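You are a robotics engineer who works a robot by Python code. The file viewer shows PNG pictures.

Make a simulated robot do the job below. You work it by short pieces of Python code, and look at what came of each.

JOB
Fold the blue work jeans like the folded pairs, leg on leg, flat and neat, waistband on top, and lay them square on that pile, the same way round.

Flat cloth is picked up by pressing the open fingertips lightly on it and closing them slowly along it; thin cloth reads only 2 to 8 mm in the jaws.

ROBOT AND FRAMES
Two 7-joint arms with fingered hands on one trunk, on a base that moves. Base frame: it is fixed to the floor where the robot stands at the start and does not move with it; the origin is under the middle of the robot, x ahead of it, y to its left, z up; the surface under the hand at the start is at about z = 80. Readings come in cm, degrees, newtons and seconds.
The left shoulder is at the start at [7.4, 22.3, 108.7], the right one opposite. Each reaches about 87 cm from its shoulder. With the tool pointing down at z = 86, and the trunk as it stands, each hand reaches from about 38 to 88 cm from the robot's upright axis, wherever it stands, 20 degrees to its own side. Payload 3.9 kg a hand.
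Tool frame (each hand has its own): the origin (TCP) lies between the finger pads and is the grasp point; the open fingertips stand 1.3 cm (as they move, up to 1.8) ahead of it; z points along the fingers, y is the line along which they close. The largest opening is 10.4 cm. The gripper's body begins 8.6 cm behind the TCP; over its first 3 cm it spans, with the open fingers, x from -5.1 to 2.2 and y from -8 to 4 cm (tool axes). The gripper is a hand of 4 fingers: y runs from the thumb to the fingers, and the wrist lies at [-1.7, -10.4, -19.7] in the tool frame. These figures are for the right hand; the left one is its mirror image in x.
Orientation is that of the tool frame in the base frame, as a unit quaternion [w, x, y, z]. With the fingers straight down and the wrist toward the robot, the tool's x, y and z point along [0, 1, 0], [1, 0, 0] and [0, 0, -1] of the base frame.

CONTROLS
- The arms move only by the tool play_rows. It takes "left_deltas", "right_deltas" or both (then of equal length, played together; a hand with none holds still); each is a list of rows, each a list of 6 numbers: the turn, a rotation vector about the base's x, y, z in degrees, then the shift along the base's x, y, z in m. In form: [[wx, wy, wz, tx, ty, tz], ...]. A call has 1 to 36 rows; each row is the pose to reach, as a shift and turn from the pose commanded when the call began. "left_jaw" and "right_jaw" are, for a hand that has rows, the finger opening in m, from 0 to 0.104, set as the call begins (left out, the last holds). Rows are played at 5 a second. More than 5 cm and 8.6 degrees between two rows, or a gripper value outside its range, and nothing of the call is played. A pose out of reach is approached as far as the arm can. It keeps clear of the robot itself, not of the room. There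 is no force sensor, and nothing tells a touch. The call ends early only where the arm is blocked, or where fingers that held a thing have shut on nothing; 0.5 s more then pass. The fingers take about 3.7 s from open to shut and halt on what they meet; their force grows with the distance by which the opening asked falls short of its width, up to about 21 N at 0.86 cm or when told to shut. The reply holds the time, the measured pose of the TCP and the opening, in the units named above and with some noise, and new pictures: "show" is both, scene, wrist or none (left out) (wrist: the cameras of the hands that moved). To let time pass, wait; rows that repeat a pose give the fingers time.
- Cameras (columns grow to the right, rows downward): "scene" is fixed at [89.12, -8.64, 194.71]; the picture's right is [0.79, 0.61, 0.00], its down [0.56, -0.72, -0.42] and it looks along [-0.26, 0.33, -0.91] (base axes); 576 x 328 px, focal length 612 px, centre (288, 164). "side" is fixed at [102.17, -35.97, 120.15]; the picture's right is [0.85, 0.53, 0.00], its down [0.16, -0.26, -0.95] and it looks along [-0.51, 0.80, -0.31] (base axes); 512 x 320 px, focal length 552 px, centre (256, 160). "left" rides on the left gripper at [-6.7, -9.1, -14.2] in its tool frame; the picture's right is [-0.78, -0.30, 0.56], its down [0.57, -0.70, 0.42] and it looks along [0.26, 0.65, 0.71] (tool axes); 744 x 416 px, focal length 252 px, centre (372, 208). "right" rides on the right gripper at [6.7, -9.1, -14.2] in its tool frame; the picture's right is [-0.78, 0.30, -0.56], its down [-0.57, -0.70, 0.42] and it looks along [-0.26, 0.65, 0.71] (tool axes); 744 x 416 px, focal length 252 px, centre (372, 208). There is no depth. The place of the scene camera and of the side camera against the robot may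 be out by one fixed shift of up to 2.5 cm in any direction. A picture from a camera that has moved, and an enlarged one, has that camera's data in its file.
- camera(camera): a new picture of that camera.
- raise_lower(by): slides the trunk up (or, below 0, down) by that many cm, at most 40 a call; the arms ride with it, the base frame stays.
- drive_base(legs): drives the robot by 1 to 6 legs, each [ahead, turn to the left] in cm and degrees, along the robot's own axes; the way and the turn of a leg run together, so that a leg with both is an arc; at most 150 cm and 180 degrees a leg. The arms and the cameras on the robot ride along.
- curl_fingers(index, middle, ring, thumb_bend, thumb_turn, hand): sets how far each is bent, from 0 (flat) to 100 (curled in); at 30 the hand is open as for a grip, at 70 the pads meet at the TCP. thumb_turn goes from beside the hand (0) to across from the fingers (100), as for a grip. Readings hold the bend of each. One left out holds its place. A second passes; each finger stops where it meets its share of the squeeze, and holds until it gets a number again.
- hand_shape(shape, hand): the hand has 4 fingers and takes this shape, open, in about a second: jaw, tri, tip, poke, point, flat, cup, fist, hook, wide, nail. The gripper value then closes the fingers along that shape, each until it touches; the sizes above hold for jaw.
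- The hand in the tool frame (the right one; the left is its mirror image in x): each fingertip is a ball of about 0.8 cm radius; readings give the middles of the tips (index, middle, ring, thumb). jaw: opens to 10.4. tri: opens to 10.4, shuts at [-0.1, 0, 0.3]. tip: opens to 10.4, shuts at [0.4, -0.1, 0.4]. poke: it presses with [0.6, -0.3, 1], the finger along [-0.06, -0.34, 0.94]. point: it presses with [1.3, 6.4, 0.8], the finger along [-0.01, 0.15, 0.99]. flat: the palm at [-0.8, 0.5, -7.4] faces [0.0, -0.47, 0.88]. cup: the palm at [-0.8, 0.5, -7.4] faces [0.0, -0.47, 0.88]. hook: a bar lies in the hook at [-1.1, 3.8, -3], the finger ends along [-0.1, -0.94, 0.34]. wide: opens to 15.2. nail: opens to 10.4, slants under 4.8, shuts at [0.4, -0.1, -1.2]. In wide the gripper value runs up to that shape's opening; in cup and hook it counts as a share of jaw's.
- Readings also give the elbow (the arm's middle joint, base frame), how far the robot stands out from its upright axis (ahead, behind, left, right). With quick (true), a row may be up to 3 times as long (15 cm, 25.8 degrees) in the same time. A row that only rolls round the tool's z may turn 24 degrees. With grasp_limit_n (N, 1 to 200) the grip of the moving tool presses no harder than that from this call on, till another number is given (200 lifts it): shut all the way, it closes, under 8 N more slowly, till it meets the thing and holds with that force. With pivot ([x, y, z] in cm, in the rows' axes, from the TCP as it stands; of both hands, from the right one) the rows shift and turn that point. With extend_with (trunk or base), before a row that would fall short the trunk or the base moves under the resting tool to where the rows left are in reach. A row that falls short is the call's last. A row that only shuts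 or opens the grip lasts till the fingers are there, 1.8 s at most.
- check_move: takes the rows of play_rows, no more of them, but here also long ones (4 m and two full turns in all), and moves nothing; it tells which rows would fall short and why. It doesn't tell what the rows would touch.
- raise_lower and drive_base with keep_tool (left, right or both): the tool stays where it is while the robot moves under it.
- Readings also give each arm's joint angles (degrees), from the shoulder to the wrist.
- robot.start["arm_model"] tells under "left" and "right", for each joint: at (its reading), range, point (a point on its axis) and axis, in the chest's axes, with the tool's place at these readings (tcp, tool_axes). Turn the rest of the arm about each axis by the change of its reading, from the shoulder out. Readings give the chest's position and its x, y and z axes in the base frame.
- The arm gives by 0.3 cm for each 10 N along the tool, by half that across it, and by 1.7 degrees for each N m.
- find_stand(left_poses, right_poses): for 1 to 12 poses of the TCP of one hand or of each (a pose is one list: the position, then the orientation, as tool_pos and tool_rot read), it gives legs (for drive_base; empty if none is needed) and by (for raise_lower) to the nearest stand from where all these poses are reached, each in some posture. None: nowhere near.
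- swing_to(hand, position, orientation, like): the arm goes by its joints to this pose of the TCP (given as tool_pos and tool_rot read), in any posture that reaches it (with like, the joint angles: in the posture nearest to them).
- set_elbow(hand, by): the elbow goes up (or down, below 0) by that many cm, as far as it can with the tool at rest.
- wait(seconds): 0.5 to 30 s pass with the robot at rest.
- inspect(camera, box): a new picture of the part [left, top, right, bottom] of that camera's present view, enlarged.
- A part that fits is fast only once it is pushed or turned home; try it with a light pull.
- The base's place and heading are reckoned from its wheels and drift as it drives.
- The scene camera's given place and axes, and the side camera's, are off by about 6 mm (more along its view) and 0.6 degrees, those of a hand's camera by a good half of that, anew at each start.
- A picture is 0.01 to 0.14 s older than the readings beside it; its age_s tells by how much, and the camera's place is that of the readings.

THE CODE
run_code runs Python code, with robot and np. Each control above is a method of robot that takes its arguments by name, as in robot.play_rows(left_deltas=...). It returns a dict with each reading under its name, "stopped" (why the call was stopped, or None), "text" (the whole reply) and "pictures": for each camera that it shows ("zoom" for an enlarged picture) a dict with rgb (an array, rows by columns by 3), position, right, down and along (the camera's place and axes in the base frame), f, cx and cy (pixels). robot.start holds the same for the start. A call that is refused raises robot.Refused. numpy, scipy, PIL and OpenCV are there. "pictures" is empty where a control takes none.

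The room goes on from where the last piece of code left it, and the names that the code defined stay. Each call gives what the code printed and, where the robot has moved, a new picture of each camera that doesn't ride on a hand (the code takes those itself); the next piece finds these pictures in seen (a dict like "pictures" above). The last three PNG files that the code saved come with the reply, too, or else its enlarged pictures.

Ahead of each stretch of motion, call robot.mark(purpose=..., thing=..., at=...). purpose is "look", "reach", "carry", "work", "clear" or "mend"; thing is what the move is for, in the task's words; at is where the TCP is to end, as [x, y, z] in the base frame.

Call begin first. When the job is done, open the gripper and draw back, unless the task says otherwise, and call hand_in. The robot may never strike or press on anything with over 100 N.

Request:
begin()

```text
The code runs in /workdir/runs/start0.
time: 0.0
left_tool_pos: [48.07, 35.7, 101.79]
left_tool_rot: [0.002, 0.71, 0.705, 0.002]
left_gripper_width: 10.36
left_shape: jaw
left_bend: [30.0, 30.0, 30.0, 30.0, 98.0]
left_fingertips: [[-1.16, 5.97, 0.25], [1.05, 6.05, 0.37], [3.54, 6.01, -0.06], [-0.04, -6.01, 0.11]]
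left_joint angles: [10.4, 64.8, 19.7, 132.7, 65.8, -98.6, 33.0]
left_elbow: [13.49, 48.6, 98.09]
right_tool_pos: [57.48, -5.91, 101.62]
right_tool_rot: [-0.002, 0.705, 0.709, -0.002]
right_gripper_width: 10.36
right_shape: jaw
right_bend: [30.0, 30.0, 30.0, 30.0, 98.0]
right_fingertips: [[1.26, 5.9, 0.33], [-1.09, 5.96, 0.4], [-3.44, 5.91, 0.0], [0.04, -6.03, 0.13]]
right_joint angles: [75.1, 51.9, -43.6, 98.9, -119.8, 93.5, -126.7]
right_elbow: [33.6, -37.32, 110.42]
trunk travel left (down, up): [-54.0, 40.0]
robot x, y, heading: [-0.11, -0.52, 0.1]
stands out: [65.0, 24.0, 57.0, 45.0]
chest position: [0.02, -0.02, 108.72]
chest axes: [[1.0, 0.0, -0.0002], [0.0, 1.0, -0.0001], [0.0002, 0.0001, 1.0]]
at 0 s; pictures: scene, side
```

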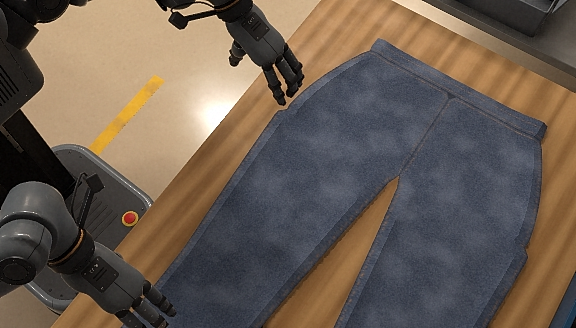

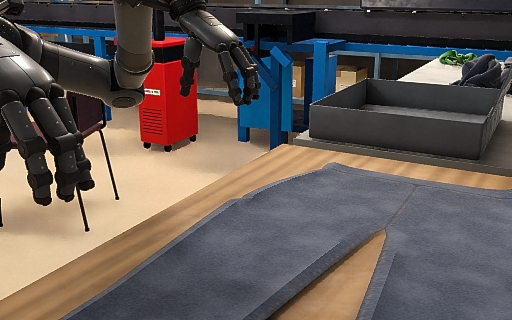

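```python
from PIL import Image
import json
print(robot.start.keys())
print(robot.start['arm_model'])
def save(p,name,scale=1):
    im=Image.fromarray(np.asarray(p['rgb']).astype(np.uint8))
    if scale!=1: im=im.resize((int(im.width*scale),int(im.height*scale)),Image.LANCZOS)
    im.save(name)
P={}
for c in ['left','right','scene','side']:
    r=robot.camera(camera=c)
    P[c]=r['pictures'][c]
    print(c,{k:v for k,v in P[c].items() if k!='rgb'})
save(P['left'],'l.png',2);save(P['right'],'r.png',2);save(P['scene'],'s.png',2)
```

```text
dict_keys(['stopped', 'text', 'time', 'left_tool_pos', 'left_tool_rot', 'left_gripper_width', 'left_shape', 'left_bend', 'left_fingertips', 'left_joint angles', 'left_elbow', 'right_tool_pos', 'right_tool_rot', 'right_gripper_width', 'right_shape', 'right_bend', 'right_fingertips', 'right_joint angles', 'right_elbow', 'trunk travel left (down, up)', 'robot x, y, heading', 'stands out', 'chest position', 'chest axes', 'pictures', 'arm_model'])
{'left': {'at': [10.43, 64.79, 19.73, 132.72, 65.75, -98.62, 33.0], 'range': [[-66.0, 170.0], [-23.0, 147.0], [-147.0, 147.0], [2.0, 144.0], [-164.0, 164.0], [-115.0, 115.0], [-172.0, 172.0]], 'point': [[6.98, 15.34, 0.01], [7.35, 22.29, 0.04], [8.41, 30.11, -3.56], [13.51, 48.64, -10.58], [21.71, 44.89, -3.76], [37.48, 37.47, 12.71], [40.82, 37.45, 8.34]], 'axis': [[0.0001, -0.9553, -0.2956], [0.9835, -0.0535, 0.173], [-0.1221, -0.9015, 0.4152], [0.458, -0.4223, -0.7822], [-0.5641, 0.542, -0.6229], [-0.4383, -0.8359, -0.3304], [-0.6072, 0.0044, 0.7945]], 'slides': [False, False, False, False, False, False, False], 'tcp': [48.05, 35.71, -6.87], 'tool_axes': [[0.0067, 1.0, -0.0005], [1.0, -0.0067, 0.0068], [0.0068, -0.0005, -1.0]]}, 'right': {'at': [75.14, 51.9, -43.62, 98.87, -119.78, 93.46, -126.72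], 'range': [[-66.0, 170.0], [-23.0, 147.0], [-147.0, 147.0], [2.0, 144.0], [-164.0, 164.0], [-115.0, 115.0], [-172.0, 172.0]], 'point': [[6.98, -15.36, 0.01], [8.97, -21.86, 1.47], [15.86, -27.12, 1.18], [33.63, -37.25, 1.72], [40.98, -29.94, 6.22], [47.1, -7.67, 12.66], [50.39, -7.65, 8.25]], 'axis': [[-0.0001, -0.9554, 0.2954], [-0.2563, -0.2856, -0.9234], [0.7945, -0.6063, -0.0331], [-0.2217, -0.3404, 0.9138], [0.436, 0.8036, 0.4051], [-0.6469, 0.5928, -0.4797], [0.5982, 0.0044, -0.8013]], 'slides': [False, False, False, False, False, False, False], 'tcp': [57.44, -5.92, -7.04], 'tool_axes': [[-0.0078, 1.0, -0.0003], [1.0, 0.0078, -0.0045], [-0.0045, -0.0004, -1.0]]}}
left {'position': array([ 38.9 ,  29.1 , 115.99]), 'right': array([-0.2968, -0.7744, -0.5587]), 'down': array([-0.6943,  0.5767, -0.4305]), 'along': array([ 0.6556,  0.2602, -0.7089]), 'f': 251.7, 'cx': 372.0, 'cy': 208.0, 'age_s': 0.039}
right {'position': array([ 48.49,   0.73, 115.92]), 'right': array([ 0.3045, -0.7728,  0.5567]), 'down': array([-0.698 , -0.5788, -0.4217]), 'along': array([ 0.6482, -0.2602, -0.7157]), 'f': 251.7, 'cx': 372.0, 'cy': 208.0, 'age_s': 0.044}
scene {'position': array([ 89.12,  -8.64, 194.71]), 'right': array([0.789 , 0.6143, 0.    ]), 'down': array([ 0.557 , -0.7154, -0.4218]), 'along': array([-0.2591,  0.3328, -0.9067]), 'f': 612.1, 'cx': 288.0, 'cy': 164.0, 'age_s': 0.099}
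side {'position': array([102.17, -35.97, 120.15]), 'right': array([0.8451, 0.5346, 0.    ]), 'down': array([ 0.1645, -0.26  , -0.9515]), 'along': array([-0.5087,  0.8041, -0.3077]), 'f': 551.5, 'cx': 256.0, 'cy': 160.0, 'age_s': 0.113}
at 0 s; pictures: l.png, r.png, s.png
```

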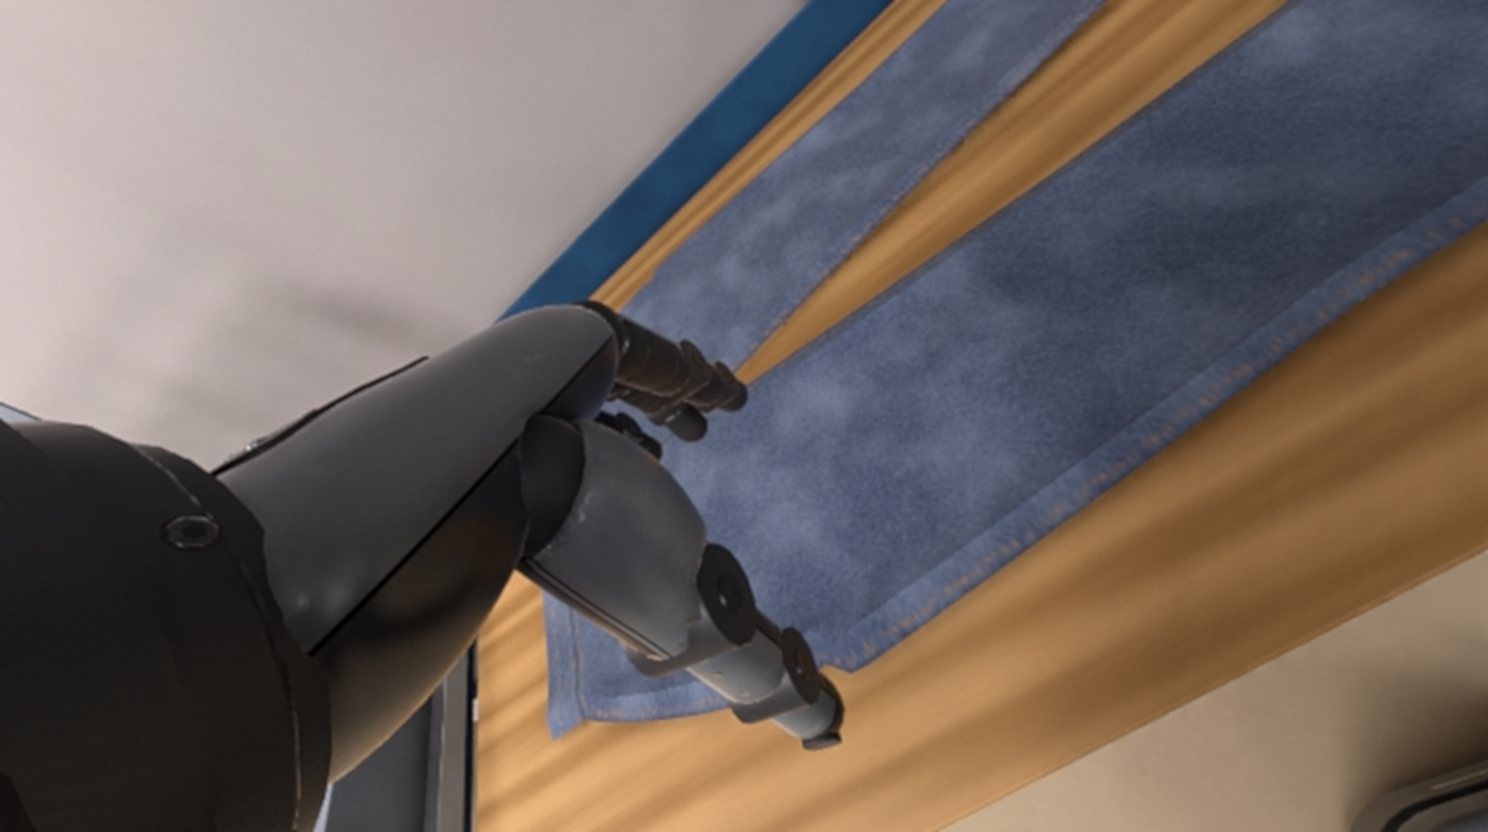

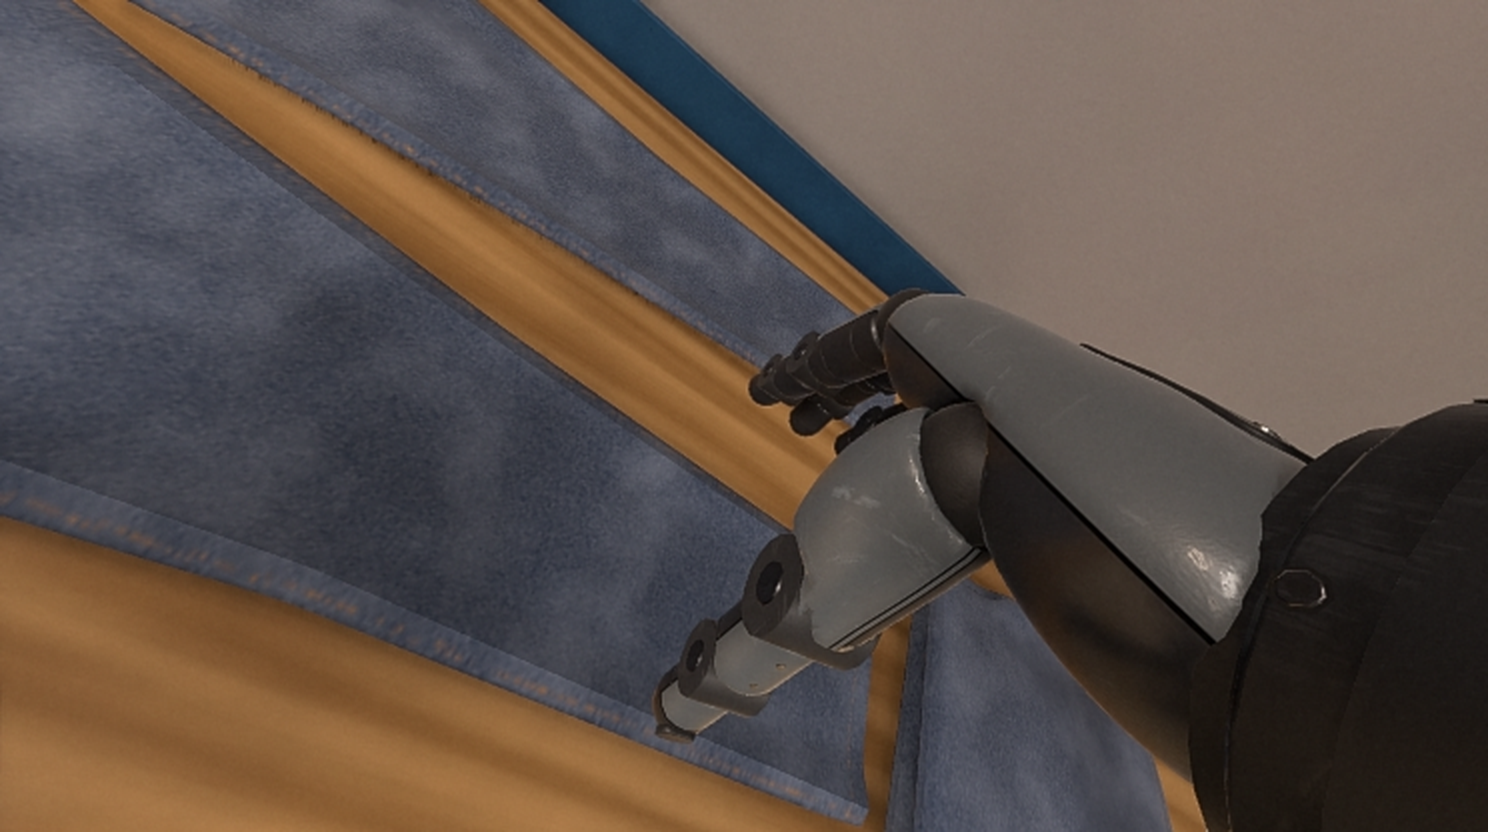

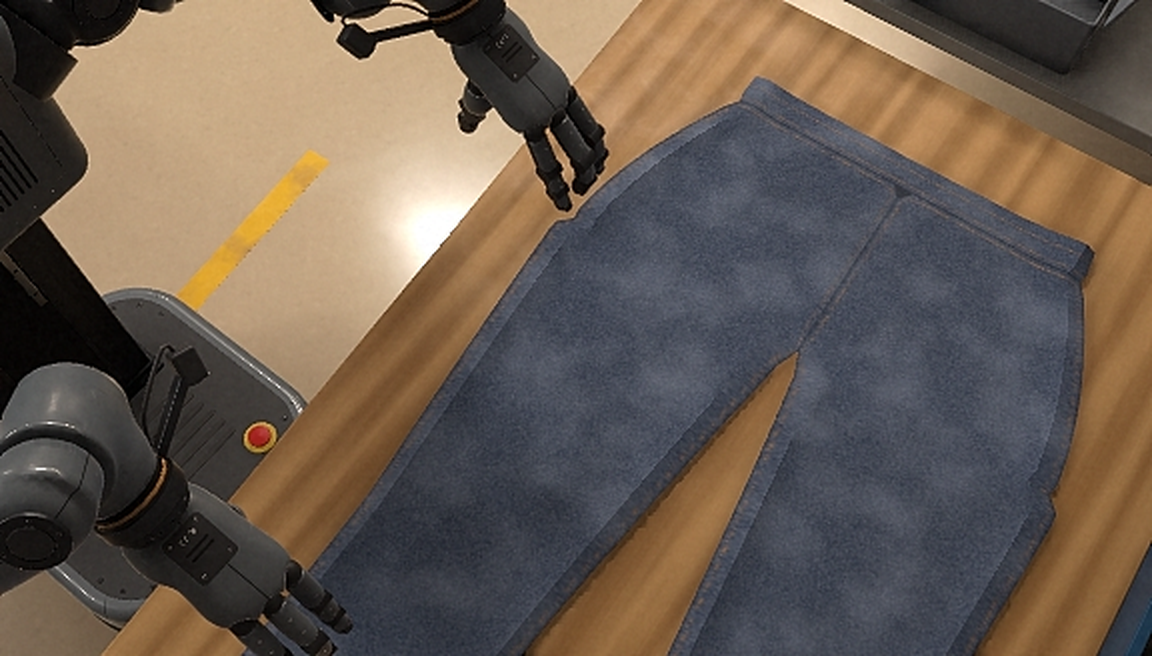

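```python
import cv2
from PIL import ImageDraw
def ray(p,u,v):
    d=p['along']+p['right']*(u-p['cx'])/p['f']+p['down']*(v-p['cy'])/p['f']
    return d
def bp(p,u,v,z=80):
    d=ray(p,u,v); t=(z-p['position'][2])/d[2]
    return p['position']+t*d
def proj(p,X):
    X=np.asarray(X,float)-p['position']
    w=X@p['along']
    return np.stack([p['cx']+p['f']*(X@p['right'])/w,p['cy']+p['f']*(X@p['down'])/w],-1),w
def ortho(p,z=80,xr=(25,125),yr=(-90,80),s=8,grid=True,name=None):
    # image: right = -y, up = +x
    ys=yr[1]-(np.arange(int((yr[1]-yr[0])*s))+.5)/s
    xs=xr[1]-(np.arange(int((xr[1]-xr[0])*s))+.5)/s
    Y,X=np.meshgrid(ys,xs)
    uv,w=proj(p,np.stack([X,Y,np.full_like(X,z)],-1))
    uv[w<=0]=-10
    im=cv2.remap(np.asarray(p['rgb']).astype(np.uint8),(uv[...,0]-.5).astype(np.float32),(uv[...,1]-.5).astype(np.float32),cv2.INTER_CUBIC)
    im=Image.fromarray(im)
    if grid:
        d=ImageDraw.Draw(im,'RGBA')
        for x in range(int(np.ceil(xr[0]/10))*10,int(xr[1])+1,10):
            d.line([(0,(xr[1]-x)*s),(im.width,(xr[1]-x)*s)],fill=(255,255,255,70)); d.text((2,(xr[1]-x)*s),str(x),fill=(255,255,0,255))
        for y in range(int(np.ceil(yr[0]/10))*10,int(yr[1])+1,10):
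            d.line([((yr[1]-y)*s,0),((yr[1]-y)*s,im.height)],fill=(255,255,255,70)); d.text(((yr[1]-y)*s+2,2),str(y),fill=(255,255,0,255))
    if name: im.save(name)
    return im
ortho(P['scene'],name='o1.png');ortho(P['left'],name='o2.png');ortho(P['right'],name='o3.png')
```

```text
at 0 s; pictures: o1.png, o2.png, o3.png
```

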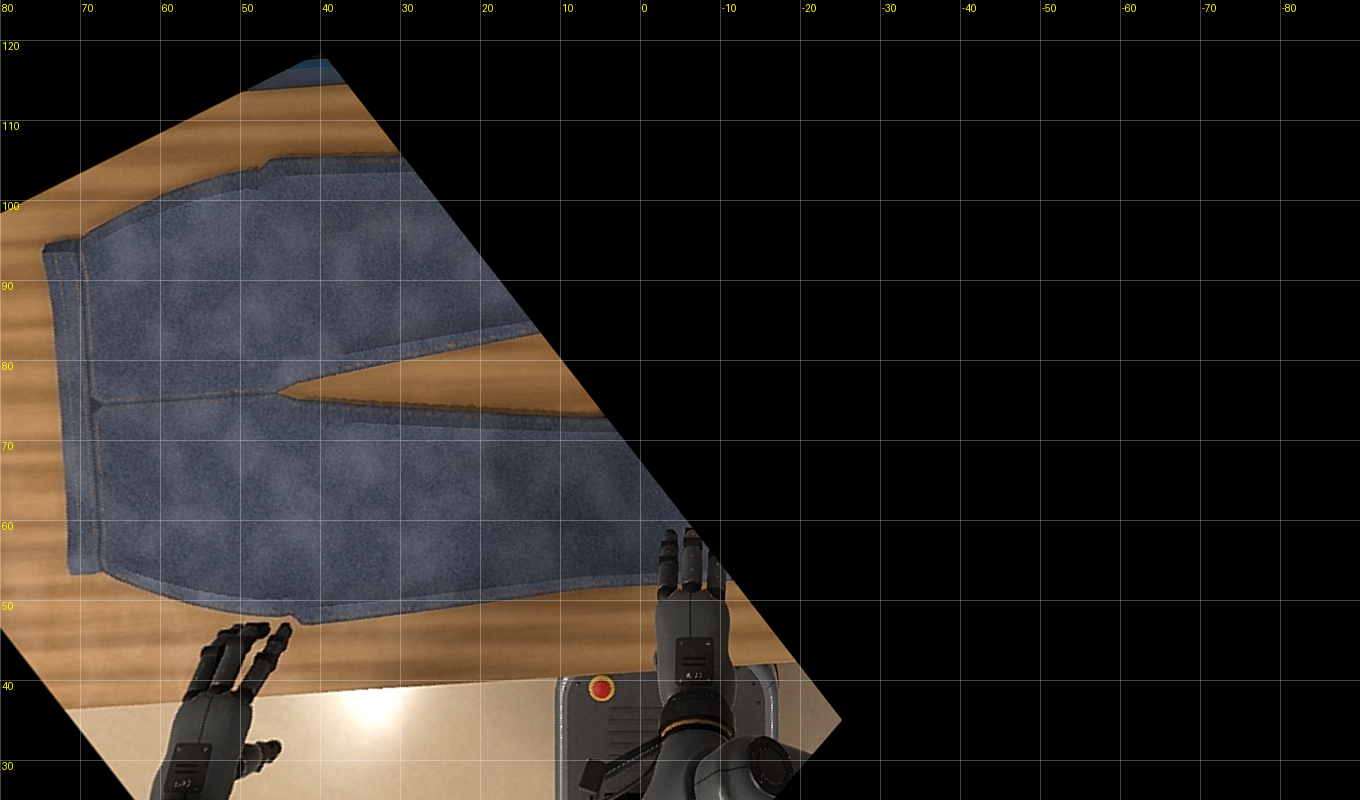

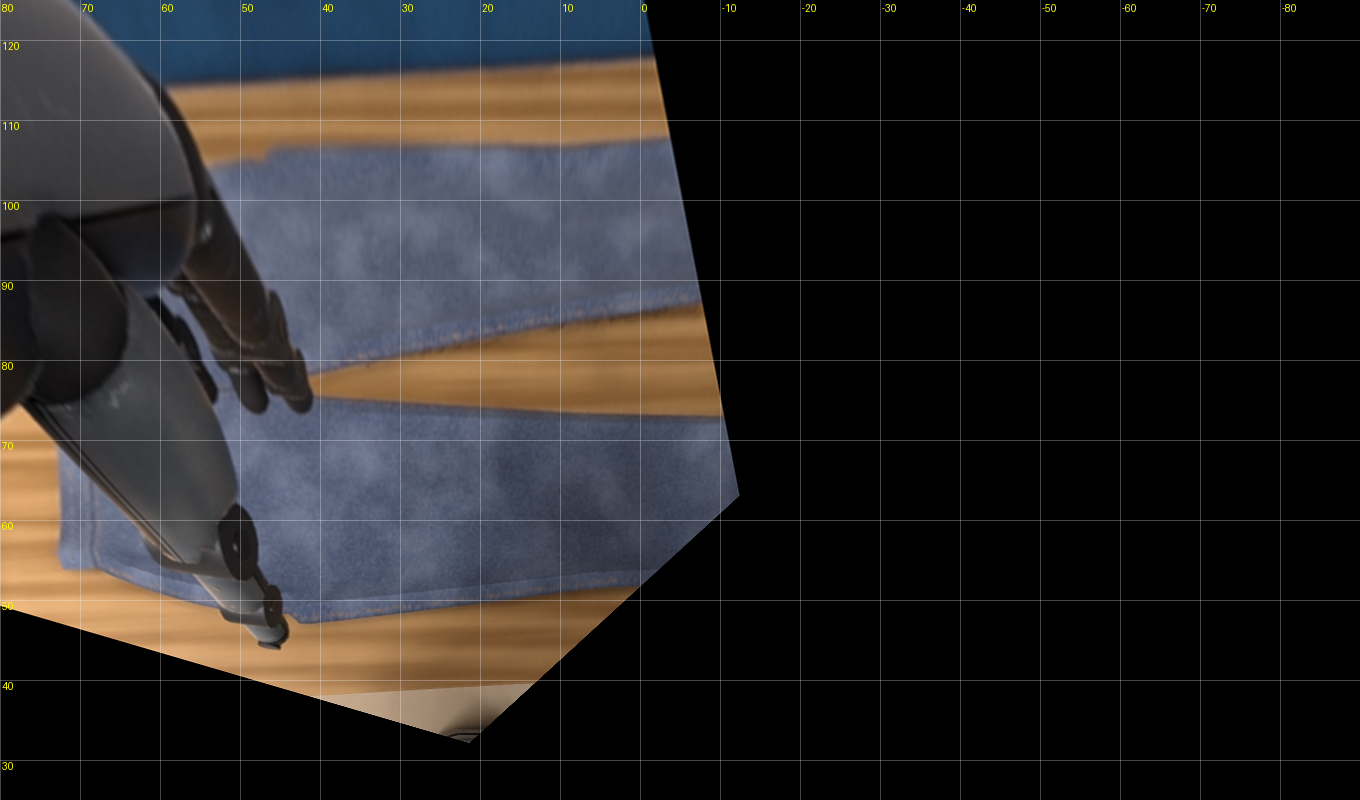

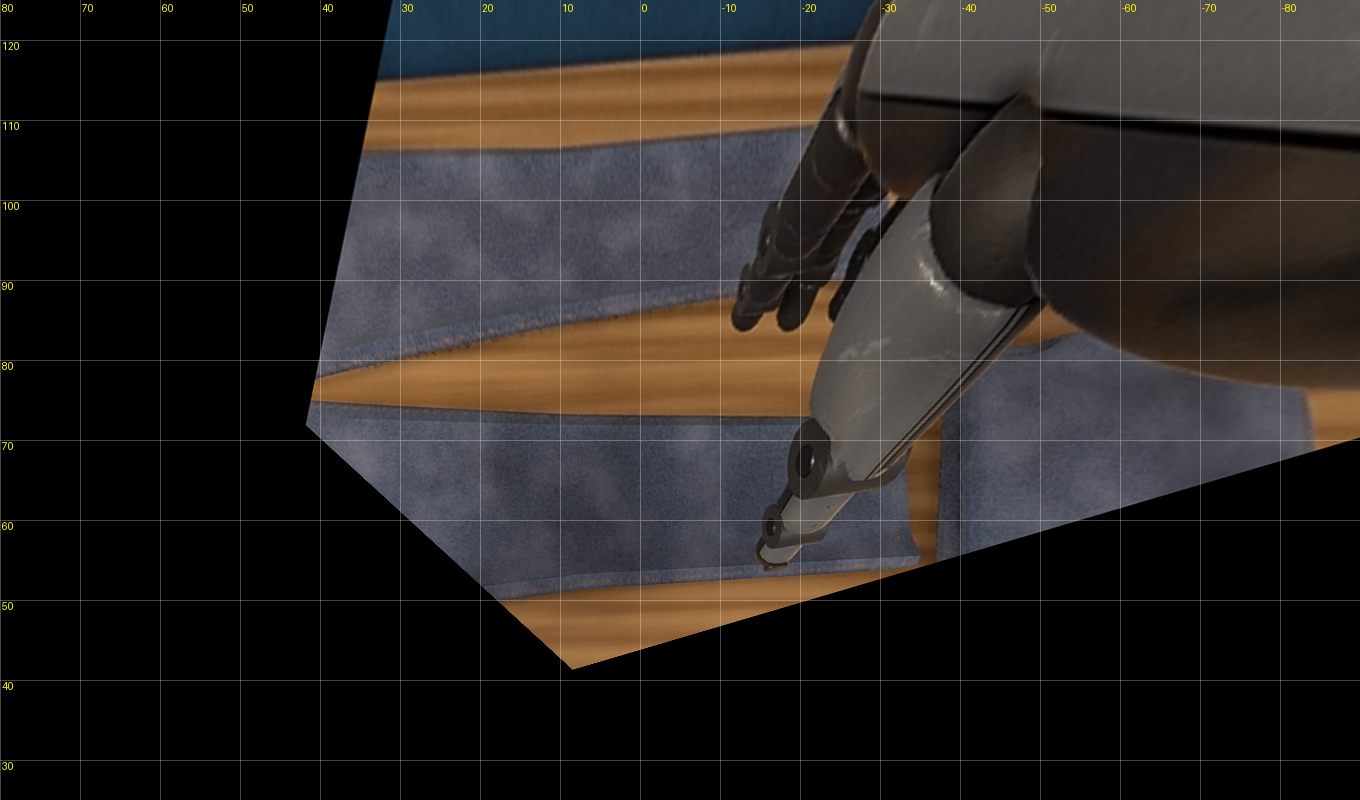

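```python
r=robot.inspect(camera='right',box=[400,250,640,416]); save(r['pictures']['zoom'],'z1.png')
r=robot.inspect(camera='side',box=[200,130,512,320]); save(r['pictures']['zoom'],'z2.png')
r=robot.inspect(camera='scene',box=[330,20,576,200]); save(r['pictures']['zoom'],'z3.png')
print(r['pictures']['zoom']['rgb'].shape)
```

```text
(328, 576, 3)
at 0 s; pictures: z1.png, z2.png, z3.png
```

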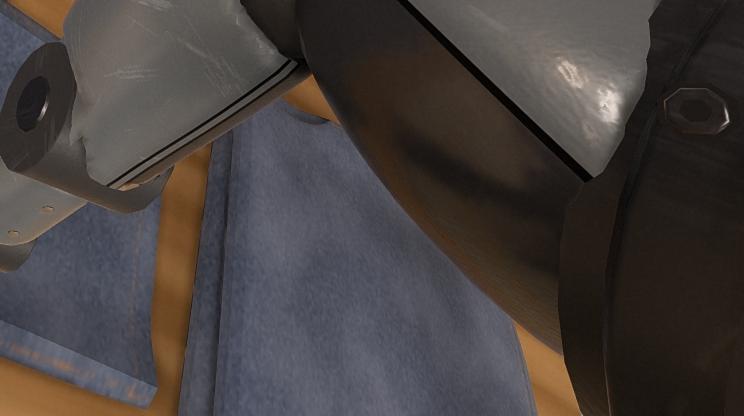

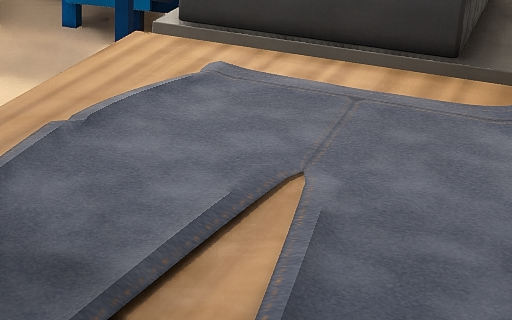

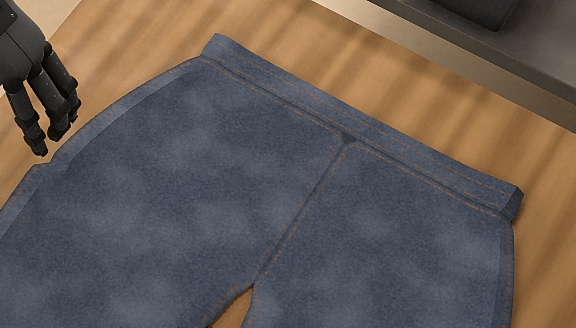

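```python
from scipy.spatial.transform import Rotation as Rot
from scipy.optimize import least_squares
r=robot.inspect(camera='scene',box=[0,0,200,328]); save(r['pictures']['zoom'],'z1.png',2)
r=robot.inspect(camera='left',box=[400,250,744,416]); save(r['pictures']['zoom'],'z2.png',1)
for uv in [(43,85),(40,70),(25,115),(130,218),(150,200),(70,145),(45,305),(75,180)]:
    print(uv,[np.round(bp(P['scene'],*uv,z=z),1).tolist() for z in (20,30,40,70,80,90,100)])
AM=robot.start['arm_model']
def fk(hand,q):
    m=AM[hand]; R=np.eye(3); t=np.zeros(3); pts=[]
    for i in range(7):
        a=np.array(m['axis'][i]);p=np.array(m['point'][i])
        pts.append(R@p+t)
        Ri=Rot.from_rotvec(a/np.linalg.norm(a)*np.radians(q[i]-m['at'][i])).as_matrix()
        t=t+R@(p-Ri@p); R=R@Ri
    return R@np.array(m['tcp'])+t, R@np.array(m['tool_axes']).T, pts
print(fk('left',AM['left']['at'])[:2])
R0=np.array([[0,1,0],[1,0,0],[0,0,-1.]]).T
def ori(yaw=0,pitch=0,roll=0):
    # pitch>0: fingers point forward (along the hand's heading); roll about heading
    return (Rot.from_euler('z',yaw,degrees=True)*Rot.from_euler('x',roll,degrees=True)*Rot.from_euler('y',-pitch,degrees=True)).as_matrix()@R0
def quat(R):
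    q=Rot.from_matrix(R).as_quat(); return [q[3],q[0],q[1],q[2]]
def q2R(q): return Rot.from_quat([q[1],q[2],q[3],q[0]]).as_matrix()
def ik(hand,pos,R,base=(0,0,0),cz=108.7,q0=None,tries=1,seed=0):
    Rb=Rot.from_euler('z',base[2],degrees=True).as_matrix()
    p=Rb.T@(np.array(pos,float)-np.array([base[0],base[1],cz])); Rr=Rb.T@R
    m=AM[hand]; lo,hi=np.array(m['range']).T
    q0=np.array(m['at'] if q0 is None else q0,float); rng=np.random.default_rng(seed); best=None
    for k in range(tries):
        qs=q0 if k==0 else rng.uniform(lo+5,hi-5)
        def f(q):
            a,b,_=fk(hand,q)
            return np.r_[a-p,Rot.from_matrix(b@Rr.T).as_rotvec()*30,(q-qs)*0.002]
        s=least_squares(f,np.clip(qs,lo+2.1,hi-2.1),bounds=(lo+2,hi-2),max_nfev=60)
        e=np.linalg.norm(s.fun[:6])
        if best is None or e<best[0]: best=(e,s.x)
        if e<0.1: break
    return best
for b in [(15,0,0),(20,0,0),(20,8,4),(25,8,4)]:
  for cz in (108.7,100):
    print(b,cz,[round(ik(h,p,ori(y,pt),b,cz)[0],1) for h,p,y,pt in [('left',(55,69,81),4,0),('left',(93,72,83),4,0),('left',(93,72,83),4,15),('right',(56,-30,81),4,0),('right',(108,-27,83),4,0),('right',(108,-27,83),4,15)]])
```

```text
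(43, 85) [[-43.5, 28.1, 20.0], [-35.9, 26.0, 30.0], [-28.3, 23.9, 40.0], [-5.5, 17.6, 70.0], [2.1, 15.5, 80.0], [9.7, 13.4, 90.0], [17.2, 11.3, 100.0]]
(40, 70) [[-48.7, 31.6, 20.0], [-40.8, 29.3, 30.0], [-33.0, 27.0, 40.0], [-9.3, 20.1, 70.0], [-1.4, 17.8, 80.0], [6.5, 15.5, 90.0], [14.4, 13.2, 100.0]]
(25, 115) [[-39.5, 16.6, 20.0], [-32.1, 15.2, 30.0], [-24.8, 13.7, 40.0], [-2.7, 9.4, 70.0], [4.7, 7.9, 80.0], [12.0, 6.5, 90.0], [19.4, 5.0, 100.0]]
(130, 218) [[12.6, 11.9, 20.0], [16.9, 10.7, 30.0], [21.3, 9.6, 40.0], [34.5, 6.0, 70.0], [38.9, 4.9, 80.0], [43.2, 3.7, 90.0], [47.6, 2.5, 100.0]]
(150, 200) [[13.3, 19.9, 20.0], [17.6, 18.3, 30.0], [22.0, 16.6, 40.0], [35.0, 11.7, 70.0], [39.3, 10.1, 80.0], [43.7, 8.5, 90.0], [48.0, 6.8, 100.0]]
(70, 145) [[-19.9, 18.0, 20.0], [-13.6, 16.5, 30.0], [-7.4, 14.9, 40.0], [11.3, 10.4, 70.0], [17.6, 8.8, 80.0], [23.8, 7.3, 90.0], [30.0, 5.8, 100.0]]
(45, 305) [[11.8, -21.8, 20.0], [16.3, -21.1, 30.0], [20.7, -20.3, 40.0], [34.0, -18.1, 70.0], [38.4, -17.3, 80.0], [42.8, -16.6, 90.0], [47.2, -15.8, 100.0]]
(75, 180) [[-9.7, 10.5, 20.0], [-4.0, 9.4, 30.0], [1.6, 8.3, 40.0], [18.6, 5.0, 70.0], [24.2, 3.9, 80.0], [29.9, 2.8, 90.0], [35.5, 1.7, 100.0]]
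(array([48.05, 35.71, -6.87]), array([[ 6.7e-03,  1.0e+00,  6.8e-03],
       [ 1.0e+00, -6.7e-03, -5.0e-04],
       [-5.0e-04,  6.8e-03, -1.0e+00]]))
(15, 0, 0) 108.7 [np.float64(0.0), np.float64(11.5), np.float64(9.0), np.float64(0.0), np.float64(11.2), np.float64(8.0)]
(15, 0, 0) 100 [np.float64(0.0), np.float64(11.1), np.float64(8.2), np.float64(0.0), np.float64(10.9), np.float64(7.4)]
(20, 0, 0) 108.7 [np.float64(0.0), np.float64(8.4), np.float64(5.9), np.float64(0.3), np.float64(7.6), np.float64(4.4)]
(20, 0, 0) 100 [np.float64(0.0), np.float64(7.9), np.float64(5.1), np.float64(1.2), np.float64(7.4), np.float64(4.0)]
(20, 8, 4) 108.7 [np.float64(0.0), np.float64(4.7), np.float64(1.9), np.float64(0.0), np.float64(8.9), np.float64(6.0)]
(20, 8, 4) 100 [np.float64(0.0), np.float64(4.3), np.float64(1.2), np.float64(2.0), np.float64(8.9), np.float64(5.8)]
(25, 8, 4) 108.7 [np.float64(0.0), np.float64(1.5), np.float64(0.0), np.float64(1.0), np.float64(6.1), np.float64(3.5)]
(25, 8, 4) 100 [np.float64(0.0), np.float64(1.1), np.float64(0.0), np.float64(6.9), np.float64(6.2), np.float64(3.4)]
at 0 s; pictures: z1.png, z2.png
```

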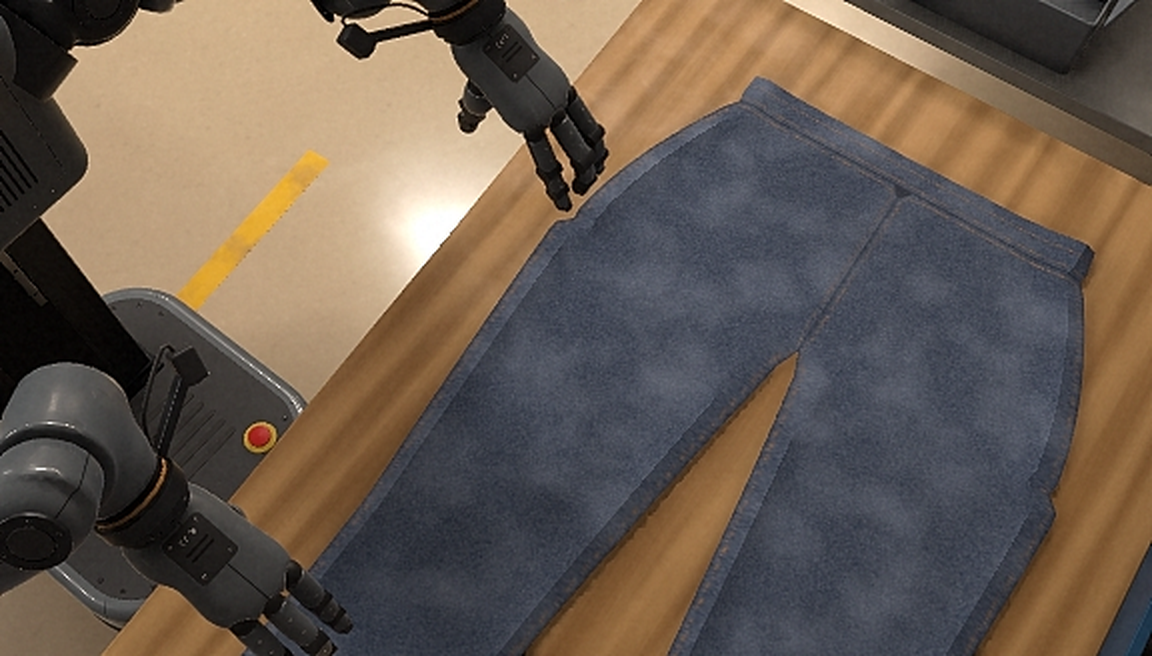

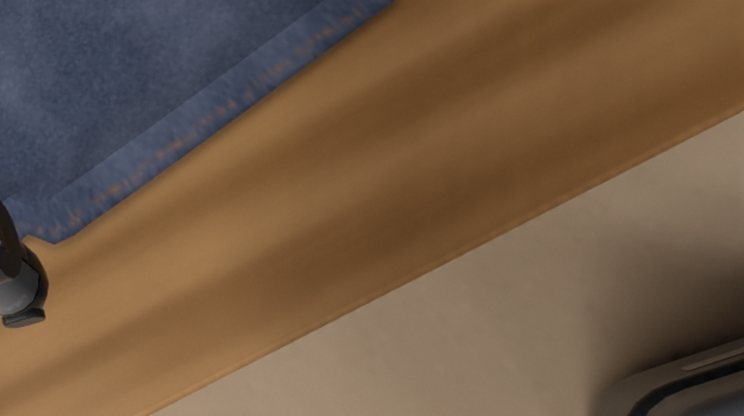

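```python
def pose(p,yaw=0,pitch=0,roll=0): return [float(v) for v in list(p)+quat(ori(yaw,pitch,roll))]
for pt in (0,10,20,30):
    r=robot.find_stand(left_poses=[pose((55,69,81.5),4),pose((91,71.5,83),4,pt)],right_poses=[pose((56,-30,81.5),4),pose((105,-27,83),4,pt)])
    print(pt,r['text'])
for x in (100,105,110,115,120):
    r=robot.find_stand(right_poses=[pose((x,-27,83),4,0)])
    print(x,r['text'])
# height by correlation
def gray(im):
    a=np.asarray(im).astype(np.float32).mean(2); return cv2.GaussianBlur(a,(0,0),2)-cv2.GaussianBlur(a,(0,0),16)
for a,b in [('left','right'),('left','scene'),('right','scene')]:
  for xr,yr in [((55,70),(8,24)),((88,102),(24,33))]:
    A=gray(ortho(P[a],xr=xr,yr=yr,grid=False));B=gray(ortho(P[b],xr=(xr[0]-3,xr[1]+3),yr=(yr[0]-3,yr[1]+3),grid=False))
    m=cv2.matchTemplate(B,A,cv2.TM_CCOEFF_NORMED); i,j=np.unravel_index(m.argmax(),m.shape)
    print(a,b,xr,yr,round(float(m.max()),2),'dx,dy of b',-(i-24)/8,-(j-24)/8)
```

```text
0 legs: [[0.0, 21.8], [40.39, 0.0], [0.0, -21.8]]
by: 0.0
10 legs: [[0.0, 21.8], [40.39, 0.0], [0.0, -21.8]]
by: 0.0
20 legs: [[0.0, 21.8], [40.39, 0.0], [0.0, -21.8]]
by: 0.0
30 legs: [[0.0, 21.8], [40.39, 0.0], [0.0, -21.8]]
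by: 0.0
100 legs: [[0.0, -14.0], [30.92, 0.0], [0.0, 14.0]]
by: 0.0
105 legs: [[37.5, 0.0]]
by: 0.0
110 legs: [[0.0, -18.4], [47.43, 0.0], [0.0, 18.4]]
by: 0.0
115 legs: [[0.0, -18.4], [47.43, 0.0], [0.0, 18.4]]
by: 0.0
120 legs: [[0.0, -21.8], [40.39, 0.0], [0.0, 51.8]]
by: 0.0
left right (55, 70) (8, 24) 0.62 dx,dy of b 0.0 0.25
left right (88, 102) (24, 33) 0.93 dx,dy of b -0.625 0.75
left scene (55, 70) (8, 24) 0.91 dx,dy of b -0.125 0.375
left scene (88, 102) (24, 33) 0.44 dx,dy of b -1.25 0.75
right scene (55, 70) (8, 24) 0.87 dx,dy of b 0.0 0.0
right scene (88, 102) (24, 33) 0.37 dx,dy of b -0.5 -0.125
at 0 s; pictures: scene, side
```

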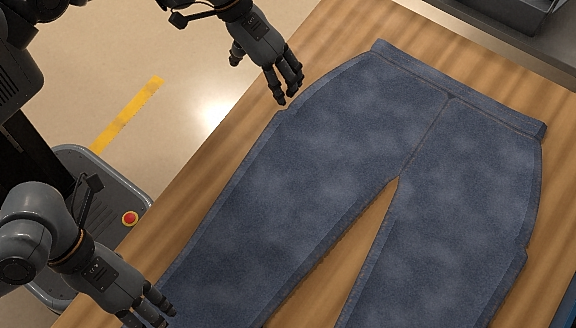

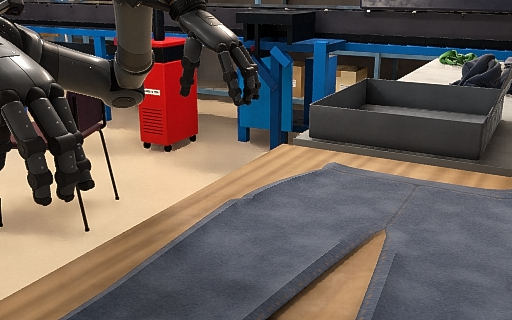

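```python
S=robot.start
def cur(hand,S_=None):
    S_=S_ or S
    return np.array(S_[hand+'_tool_pos'],float), q2R(S_[hand+'_tool_rot'])
def row(p0,R0_,p,R):
    return [float(v) for v in np.r_[np.degrees(Rot.from_matrix(R@R0_.T).as_rotvec()),(np.array(p,float)-p0)/100]]
for bx in (18,22):
  for pt in (0,15,30):
    for h,pp,yaw in [('left',[(55,69,81.5),(73,70,99),(91,71.5,83)],4),('right',[(56,-30,81.5),(81,-28,104),(105,-27,83)],4)]:
        p0,Rc=cur(h)
        rows=[row(p0,Rc,np.array(p)-[bx,0,0],ori(yaw,pt*k/2)) for k,p in enumerate(pp)]
        r=robot.check_move(**{h+'_deltas':rows})
        print(bx,pt,h,r['text'].replace('\n',' | '))
```

```text
18 0 left left hand would fall short: row 3 (row 3: the arm is stretched; short by 16.8 cm and 0.0 degrees; no clear posture reaches the last pose from here; it does with the base 30.0 cm ahead and 0.0 to the left; with extend_with the robot looks for a place from which the rows are in reach) | left fingertips at the last pose, as now bent (base frame): [[79.0, 70.7, 82.7], [78.9, 73.0, 82.6], [78.7, 75.4, 83.0], [67.0, 71.1, 82.9]]
18 0 right right hand would fall short: row 3 (row 3: joint 7 at its end (1 is at the shoulder); short by 14.8 cm and 0.0 degrees; no clear posture reaches the last pose from here; it does with the base 10.0 cm ahead and 0.0 to the left; with extend_with the robot looks for a place from which the rows are in reach) | right fingertips at the last pose, as now bent (base frame): [[92.8, -25.4, 82.7], [93.0, -27.7, 82.6], [93.1, -30.1, 83.0], [81.0, -27.5, 82.9]]
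18 15 left left hand would fall short: row 3 (row 3: the arm is stretched; short by 11.9 cm and 4.0 degrees; no clear posture reaches the last pose from here; it does with the base 20.0 cm ahead and 0.0 to the left; with extend_with the robot looks for a place from which the rows are in reach) | left fingertips at the last pose, as now bent (base frame): [[78.8, 70.7, 84.3], [78.8, 73.0, 84.2], [78.5, 75.4, 84.6], [67.2, 71.1, 81.4]]
18 15 right right hand would fall short: row 3 (row 3: joint 7 at its end (1 is at the shoulder); short by 8.4 cm and 2.0 degrees; another posture of the arm reaches the last pose; with extend_with the robot looks for a place from which the rows are in reach) | right fingertips at the last pose, as now bent (base frame): [[92.7, -25.4, 84.3], [92.9, -27.7, 84.2], [92.9, -30.1, 84.6], [81.2, -27.4, 81.4]]
18 30 left left hand would fall short: row 3 (row 3: the arm is stretched; short by 7.9 cm and 5.0 degrees; no clear posture reaches the last pose from here; it does with the base 20.0 cm ahead and 0.0 to the left; with extend_with the robot looks for a place from which the rows are in reach) | left fingertips at the last pose, as now bent (base frame): [[78.3, 70.7, 85.7], [78.3, 73.0, 85.7], [77.9, 75.4, 86.0], [67.9, 71.1, 79.9]]
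18 30 right every row is in reach | right fingertips at the last pose, as now bent (base frame): [[92.1, -25.4, 85.7], [92.4, -27.7, 85.7], [92.3, -30.1, 86.0], [81.9, -27.4, 79.9]]
22 0 left left hand would fall short: row 3 (row 3: the arm is stretched; short by 11.8 cm and 0.0 degrees; no clear posture reaches the last pose from here; it does with the base 20.0 cm ahead and 0.0 to the left; with extend_with the robot looks for a place from which the rows are in reach) | left fingertips at the last pose, as now bent (base frame): [[75.0, 70.7, 82.7], [74.9, 73.0, 82.6], [74.7, 75.4, 83.0], [63.0, 71.1, 82.9]]
22 0 right right hand would fall short: row 3 (row 3: joint 7 at its end (1 is at the shoulder); short by 9.0 cm and 0.0 degrees; another posture of the arm reaches the last pose; with extend_with the robot looks for a place from which the rows are in reach) | right fingertips at the last pose, as now bent (base frame): [[88.8, -25.4, 82.7], [89.0, -27.7, 82.6], [89.1, -30.1, 83.0], [77.0, -27.5, 82.9]]
22 15 left left hand would fall short: row 3 (row 3: the arm is stretched; short by 6.8 cm and 3.0 degrees; no clear posture reaches the last pose from here; it does with the base 20.0 cm ahead and 0.0 to the left; with extend_with the robot looks for a place from which the rows are in reach) | left fingertips at the last pose, as now bent (base frame): [[74.8, 70.7, 84.3], [74.8, 73.0, 84.2], [74.5, 75.4, 84.6], [63.2, 71.1, 81.4]]
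22 15 right right hand would fall short: row 3 (row 3: joint 7 at its end (1 is at the shoulder); short by 2.3 cm and 1.0 degrees; another posture of the arm reaches the last pose; with extend_with the robot looks for a place from which the rows are in reach) | right fingertips at the last pose, as now bent (base frame): [[88.7, -25.4, 84.3], [88.9, -27.7, 84.2], [88.9, -30.1, 84.6], [77.2, -27.4, 81.4]]
22 30 left left hand would fall short: row 3 (row 3: the arm is stretched; short by 3.5 cm and 2.0 degrees; no clear posture reaches the last pose from here; it does with the base 10.0 cm ahead and 0.0 to the left and the trunk moved by -15.0; with extend_with the robot looks for a place from which the rows are in reach) | left fingertips at the last pose, as now bent (base frame): [[74.3, 70.7, 85.7], [74.3, 73.0, 85.7], [73.9, 75.4, 86.0], [63.9, 71.1, 79.9]]
22 30 right every row is in reach | right fingertips at the last pose, as now bent (base frame): [[88.1, -25.4, 85.7], [88.4, -27.7, 85.7], [88.3, -30.1, 86.0], [77.9, -27.4, 79.9]]
at 0 s; pictures: scene, side
```

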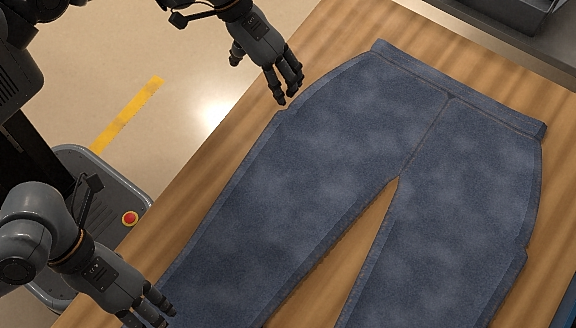

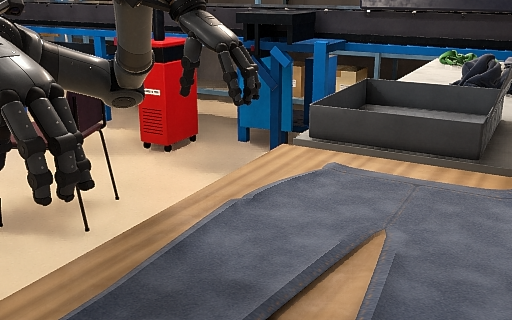

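```python
CAM={'right':(np.array([6.7,-9.1,-14.2]),np.array([-0.78,0.30,-0.56]),np.array([-0.57,-0.70,0.42]),np.array([-0.26,0.65,0.71])),
     'left':(np.array([-6.7,-9.1,-14.2]),np.array([-0.78,-0.30,0.56]),np.array([0.57,-0.70,0.42]),np.array([0.26,0.65,0.71]))}
def vcam(h,p,R):
    a,b,c,d=CAM[h]; return dict(position=np.array(p)+R@a,right=R@b,down=R@c,along=R@d,f=251.7,cx=372,cy=208)
from matplotlib.path import Path
```

```text
Traceback (most recent call last):
  File "code7", line 6, in <module>
    from matplotlib.path import Path
ModuleNotFoundError: No module named 'matplotlib'
at 0 s; pictures: none, as the robot has not moved
```

```python
CAM={'right':(np.array([6.7,-9.1,-14.2]),np.array([-0.78,0.30,-0.56]),np.array([-0.57,-0.70,0.42]),np.array([-0.26,0.65,0.71])),
     'left':(np.array([-6.7,-9.1,-14.2]),np.array([-0.78,-0.30,0.56]),np.array([0.57,-0.70,0.42]),np.array([0.26,0.65,0.71]))}
def vcam(h,p,R):
    a,b,c,d=CAM[h]; return dict(position=np.array(p)+R@a,right=R@b,down=R@c,along=R@d,f=251.7,cx=372,cy=208)
mask=np.zeros((416,744),np.uint8)
poly=np.array([(372,190),(450,142),(545,170),(655,225),(744,198),(744,416),(595,416),(590,385),(490,285),(345,375),(322,350),(395,255)],np.int32)
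cv2.fillPoly(mask,[poly],1)
def vis(h,p,R,pts):
    uv,w=proj(vcam(h,p,R),pts)
    ok=(w>0)&(uv[:,0]>5)&(uv[:,0]<739)&(uv[:,1]>5)&(uv[:,1]<411)
    u=np.clip(uv[:,0],0,743).astype(int);v=np.clip(uv[:,1],0,415).astype(int)
    if h=='left': u=743-u
    return (ok&(mask[v,u]==0)).mean()
gx,gy=np.meshgrid(np.linspace(45,82,12),np.linspace(-76,-36,12)); pts=np.stack([gx.ravel(),gy.ravel(),np.full(144,84)],1)
res=[]
for x in (40,45,50,57,65):
  for y in (-6,-20,-30,-45,-60,-70):
    for z in (102,110):
      for yaw in (0,-20,-40,-60,-80):
        for roll in (0,20,-20):
          v=vis('right',(x,y,z),ori(yaw,0,roll),pts)
          if v>0.97: res.append((round(np.linalg.norm(np.array([x,y,z])-[57,-25,100])+abs(yaw)*.35+abs(roll)*.35,1),x,y,z,yaw,roll,round(v,2)))
res.sort(); print(*res[:15],sep='\n')
```

```text
(np.float64(39.4), 45, -45, 110, -20, -20, np.float64(0.99))
(np.float64(41.2), 45, -30, 102, -80, 0, np.float64(0.99))
(np.float64(41.2), 45, -20, 102, -80, 0, np.float64(1.0))
(np.float64(42.1), 40, -45, 110, -20, -20, np.float64(0.99))
(np.float64(44.4), 45, -30, 110, -80, 0, np.float64(1.0))
(np.float64(44.4), 45, -30, 110, -60, -20, np.float64(0.98))
(np.float64(44.4), 45, -20, 110, -80, 0, np.float64(1.0))
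(np.float64(44.4), 50, -45, 110, -40, -20, np.float64(1.0))
(np.float64(45.3), 45, -60, 110, -20, 0, np.float64(0.99))
(np.float64(45.3), 45, -60, 110, 0, -20, np.float64(0.99))
(np.float64(45.8), 40, -30, 102, -80, 0, np.float64(1.0))
(np.float64(45.8), 40, -20, 102, -80, 0, np.float64(0.99))
(np.float64(46.2), 57, -30, 110, -80, -20, np.float64(1.0))
(np.float64(46.2), 57, -20, 110, -80, -20, np.float64(1.0))
(np.float64(46.4), 45, -45, 110, -60, 0, np.float64(0.97))
at 0 s; pictures: none, as the robot has not moved
```

```python
from scipy.spatial.transform import Slerp
CMD={h:(cur(h)[0],cur(h)[1]) for h in ('left','right')}
LOG=[]
def upd(r):
    global S
    if 'left_tool_pos' in r: S=r
    LOG.append(r); return r
def brief(r,hands=('left','right')):
    print('t',r.get('time'),'stopped',r.get('stopped'),'base',r.get('robot x, y, heading'),'chest',r.get('chest position'))
    for h in hands:
        print(' ',h,r[h+'_tool_pos'],'w',r[h+'_gripper_width'],'bend',r[h+'_bend'],'q',r[h+'_joint angles'],'elb',r[h+'_elbow'])
def smooth(n): 
    t=np.arange(1,n+1)/n; return t*t*(3-2*t)*0.6+t*0.4
def seg(a,b,n,ease=True):
    ts=smooth(n) if ease else np.arange(1,n+1)/n
    sl=Slerp([0,1],Rot.from_matrix([a[1],b[1]]))
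    return [(np.array(a[0],float)*(1-t)+np.array(b[0],float)*t,sl(min(t,1)).as_matrix()) for t in ts]
def nrows(a,b,v=4.0,w=7.0):
    d=np.linalg.norm(np.array(a[0],float)-b[0]); an=np.degrees(Rot.from_matrix(b[1]@a[1].T).magnitude())
    return int(max(1,np.ceil(1.3*d/v),np.ceil(1.3*an/w)))
def mk(paths):
    kw={}
    for h,pp in paths.items():
        kw[h+'_deltas']=[row(CMD[h][0],CMD[h][1],p,R) for p,R in pp]
    return kw
def check(**paths):
    t=robot.check_move(**mk(paths))['text']; print(t); return t
def play(left=None,right=None,**kw):
    paths={h:p for h,p in (('left',left),('right',right)) if p is not None}
    r=upd(robot.play_rows(**mk(paths),**kw))
    for h,pp in paths.items():
        m=cur(h)
        if r['stopped'] is None and np.linalg.norm(m[0]-pp[-1][0])<1.5: CMD[h]=(np.array(pp[-1][0],float),pp[-1][1])
        else: CMD[h]=m; print('!!',h,'off',r['text'][:600])
    brief(r,paths.keys()); return r
def cam(c):
    P[c]=robot.camera(camera=c)['pictures'][c]; return P[c]
P0=dict(P)
tg=(np.array([47,-44,108.]),ori(-25,0,-20))
pp=seg(CMD['right'],tg,nrows(CMD['right'],tg,4.5))
t=check(right=pp)
if 'every row' in t:
    robot.mark(purpose='look',thing='pile of folded jeans',at=tg[0].tolist())
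    r=play(right=pp)
    PP=cam('right'); save(PP,'r.png',2); ortho(PP,z=84,xr=(35,115),yr=(-100,-10),s=12,name='o1.png')
```

```text
every row is in reach
right fingertips at the last pose, as now bent (base frame): [[52.8, -45.6, 107.3], [51.9, -47.6, 108.0], [51.0, -49.5, 109.2], [41.5, -41.5, 107.9]]
t 2.9 stopped None base [-0.11, -0.52, 0.1] chest [-0.02, -0.03, 108.54]
  right [46.98, -43.99, 108.02] w 10.36 bend [30.0, 30.0, 30.0, 30.0, 98.0] q [55.0, 113.1, -32.6, 107.6, -100.5, 88.3, -146.1] elb [9.0, -48.9, 120.72]
at 3 s; pictures: scene, side, r.png, o1.png
```

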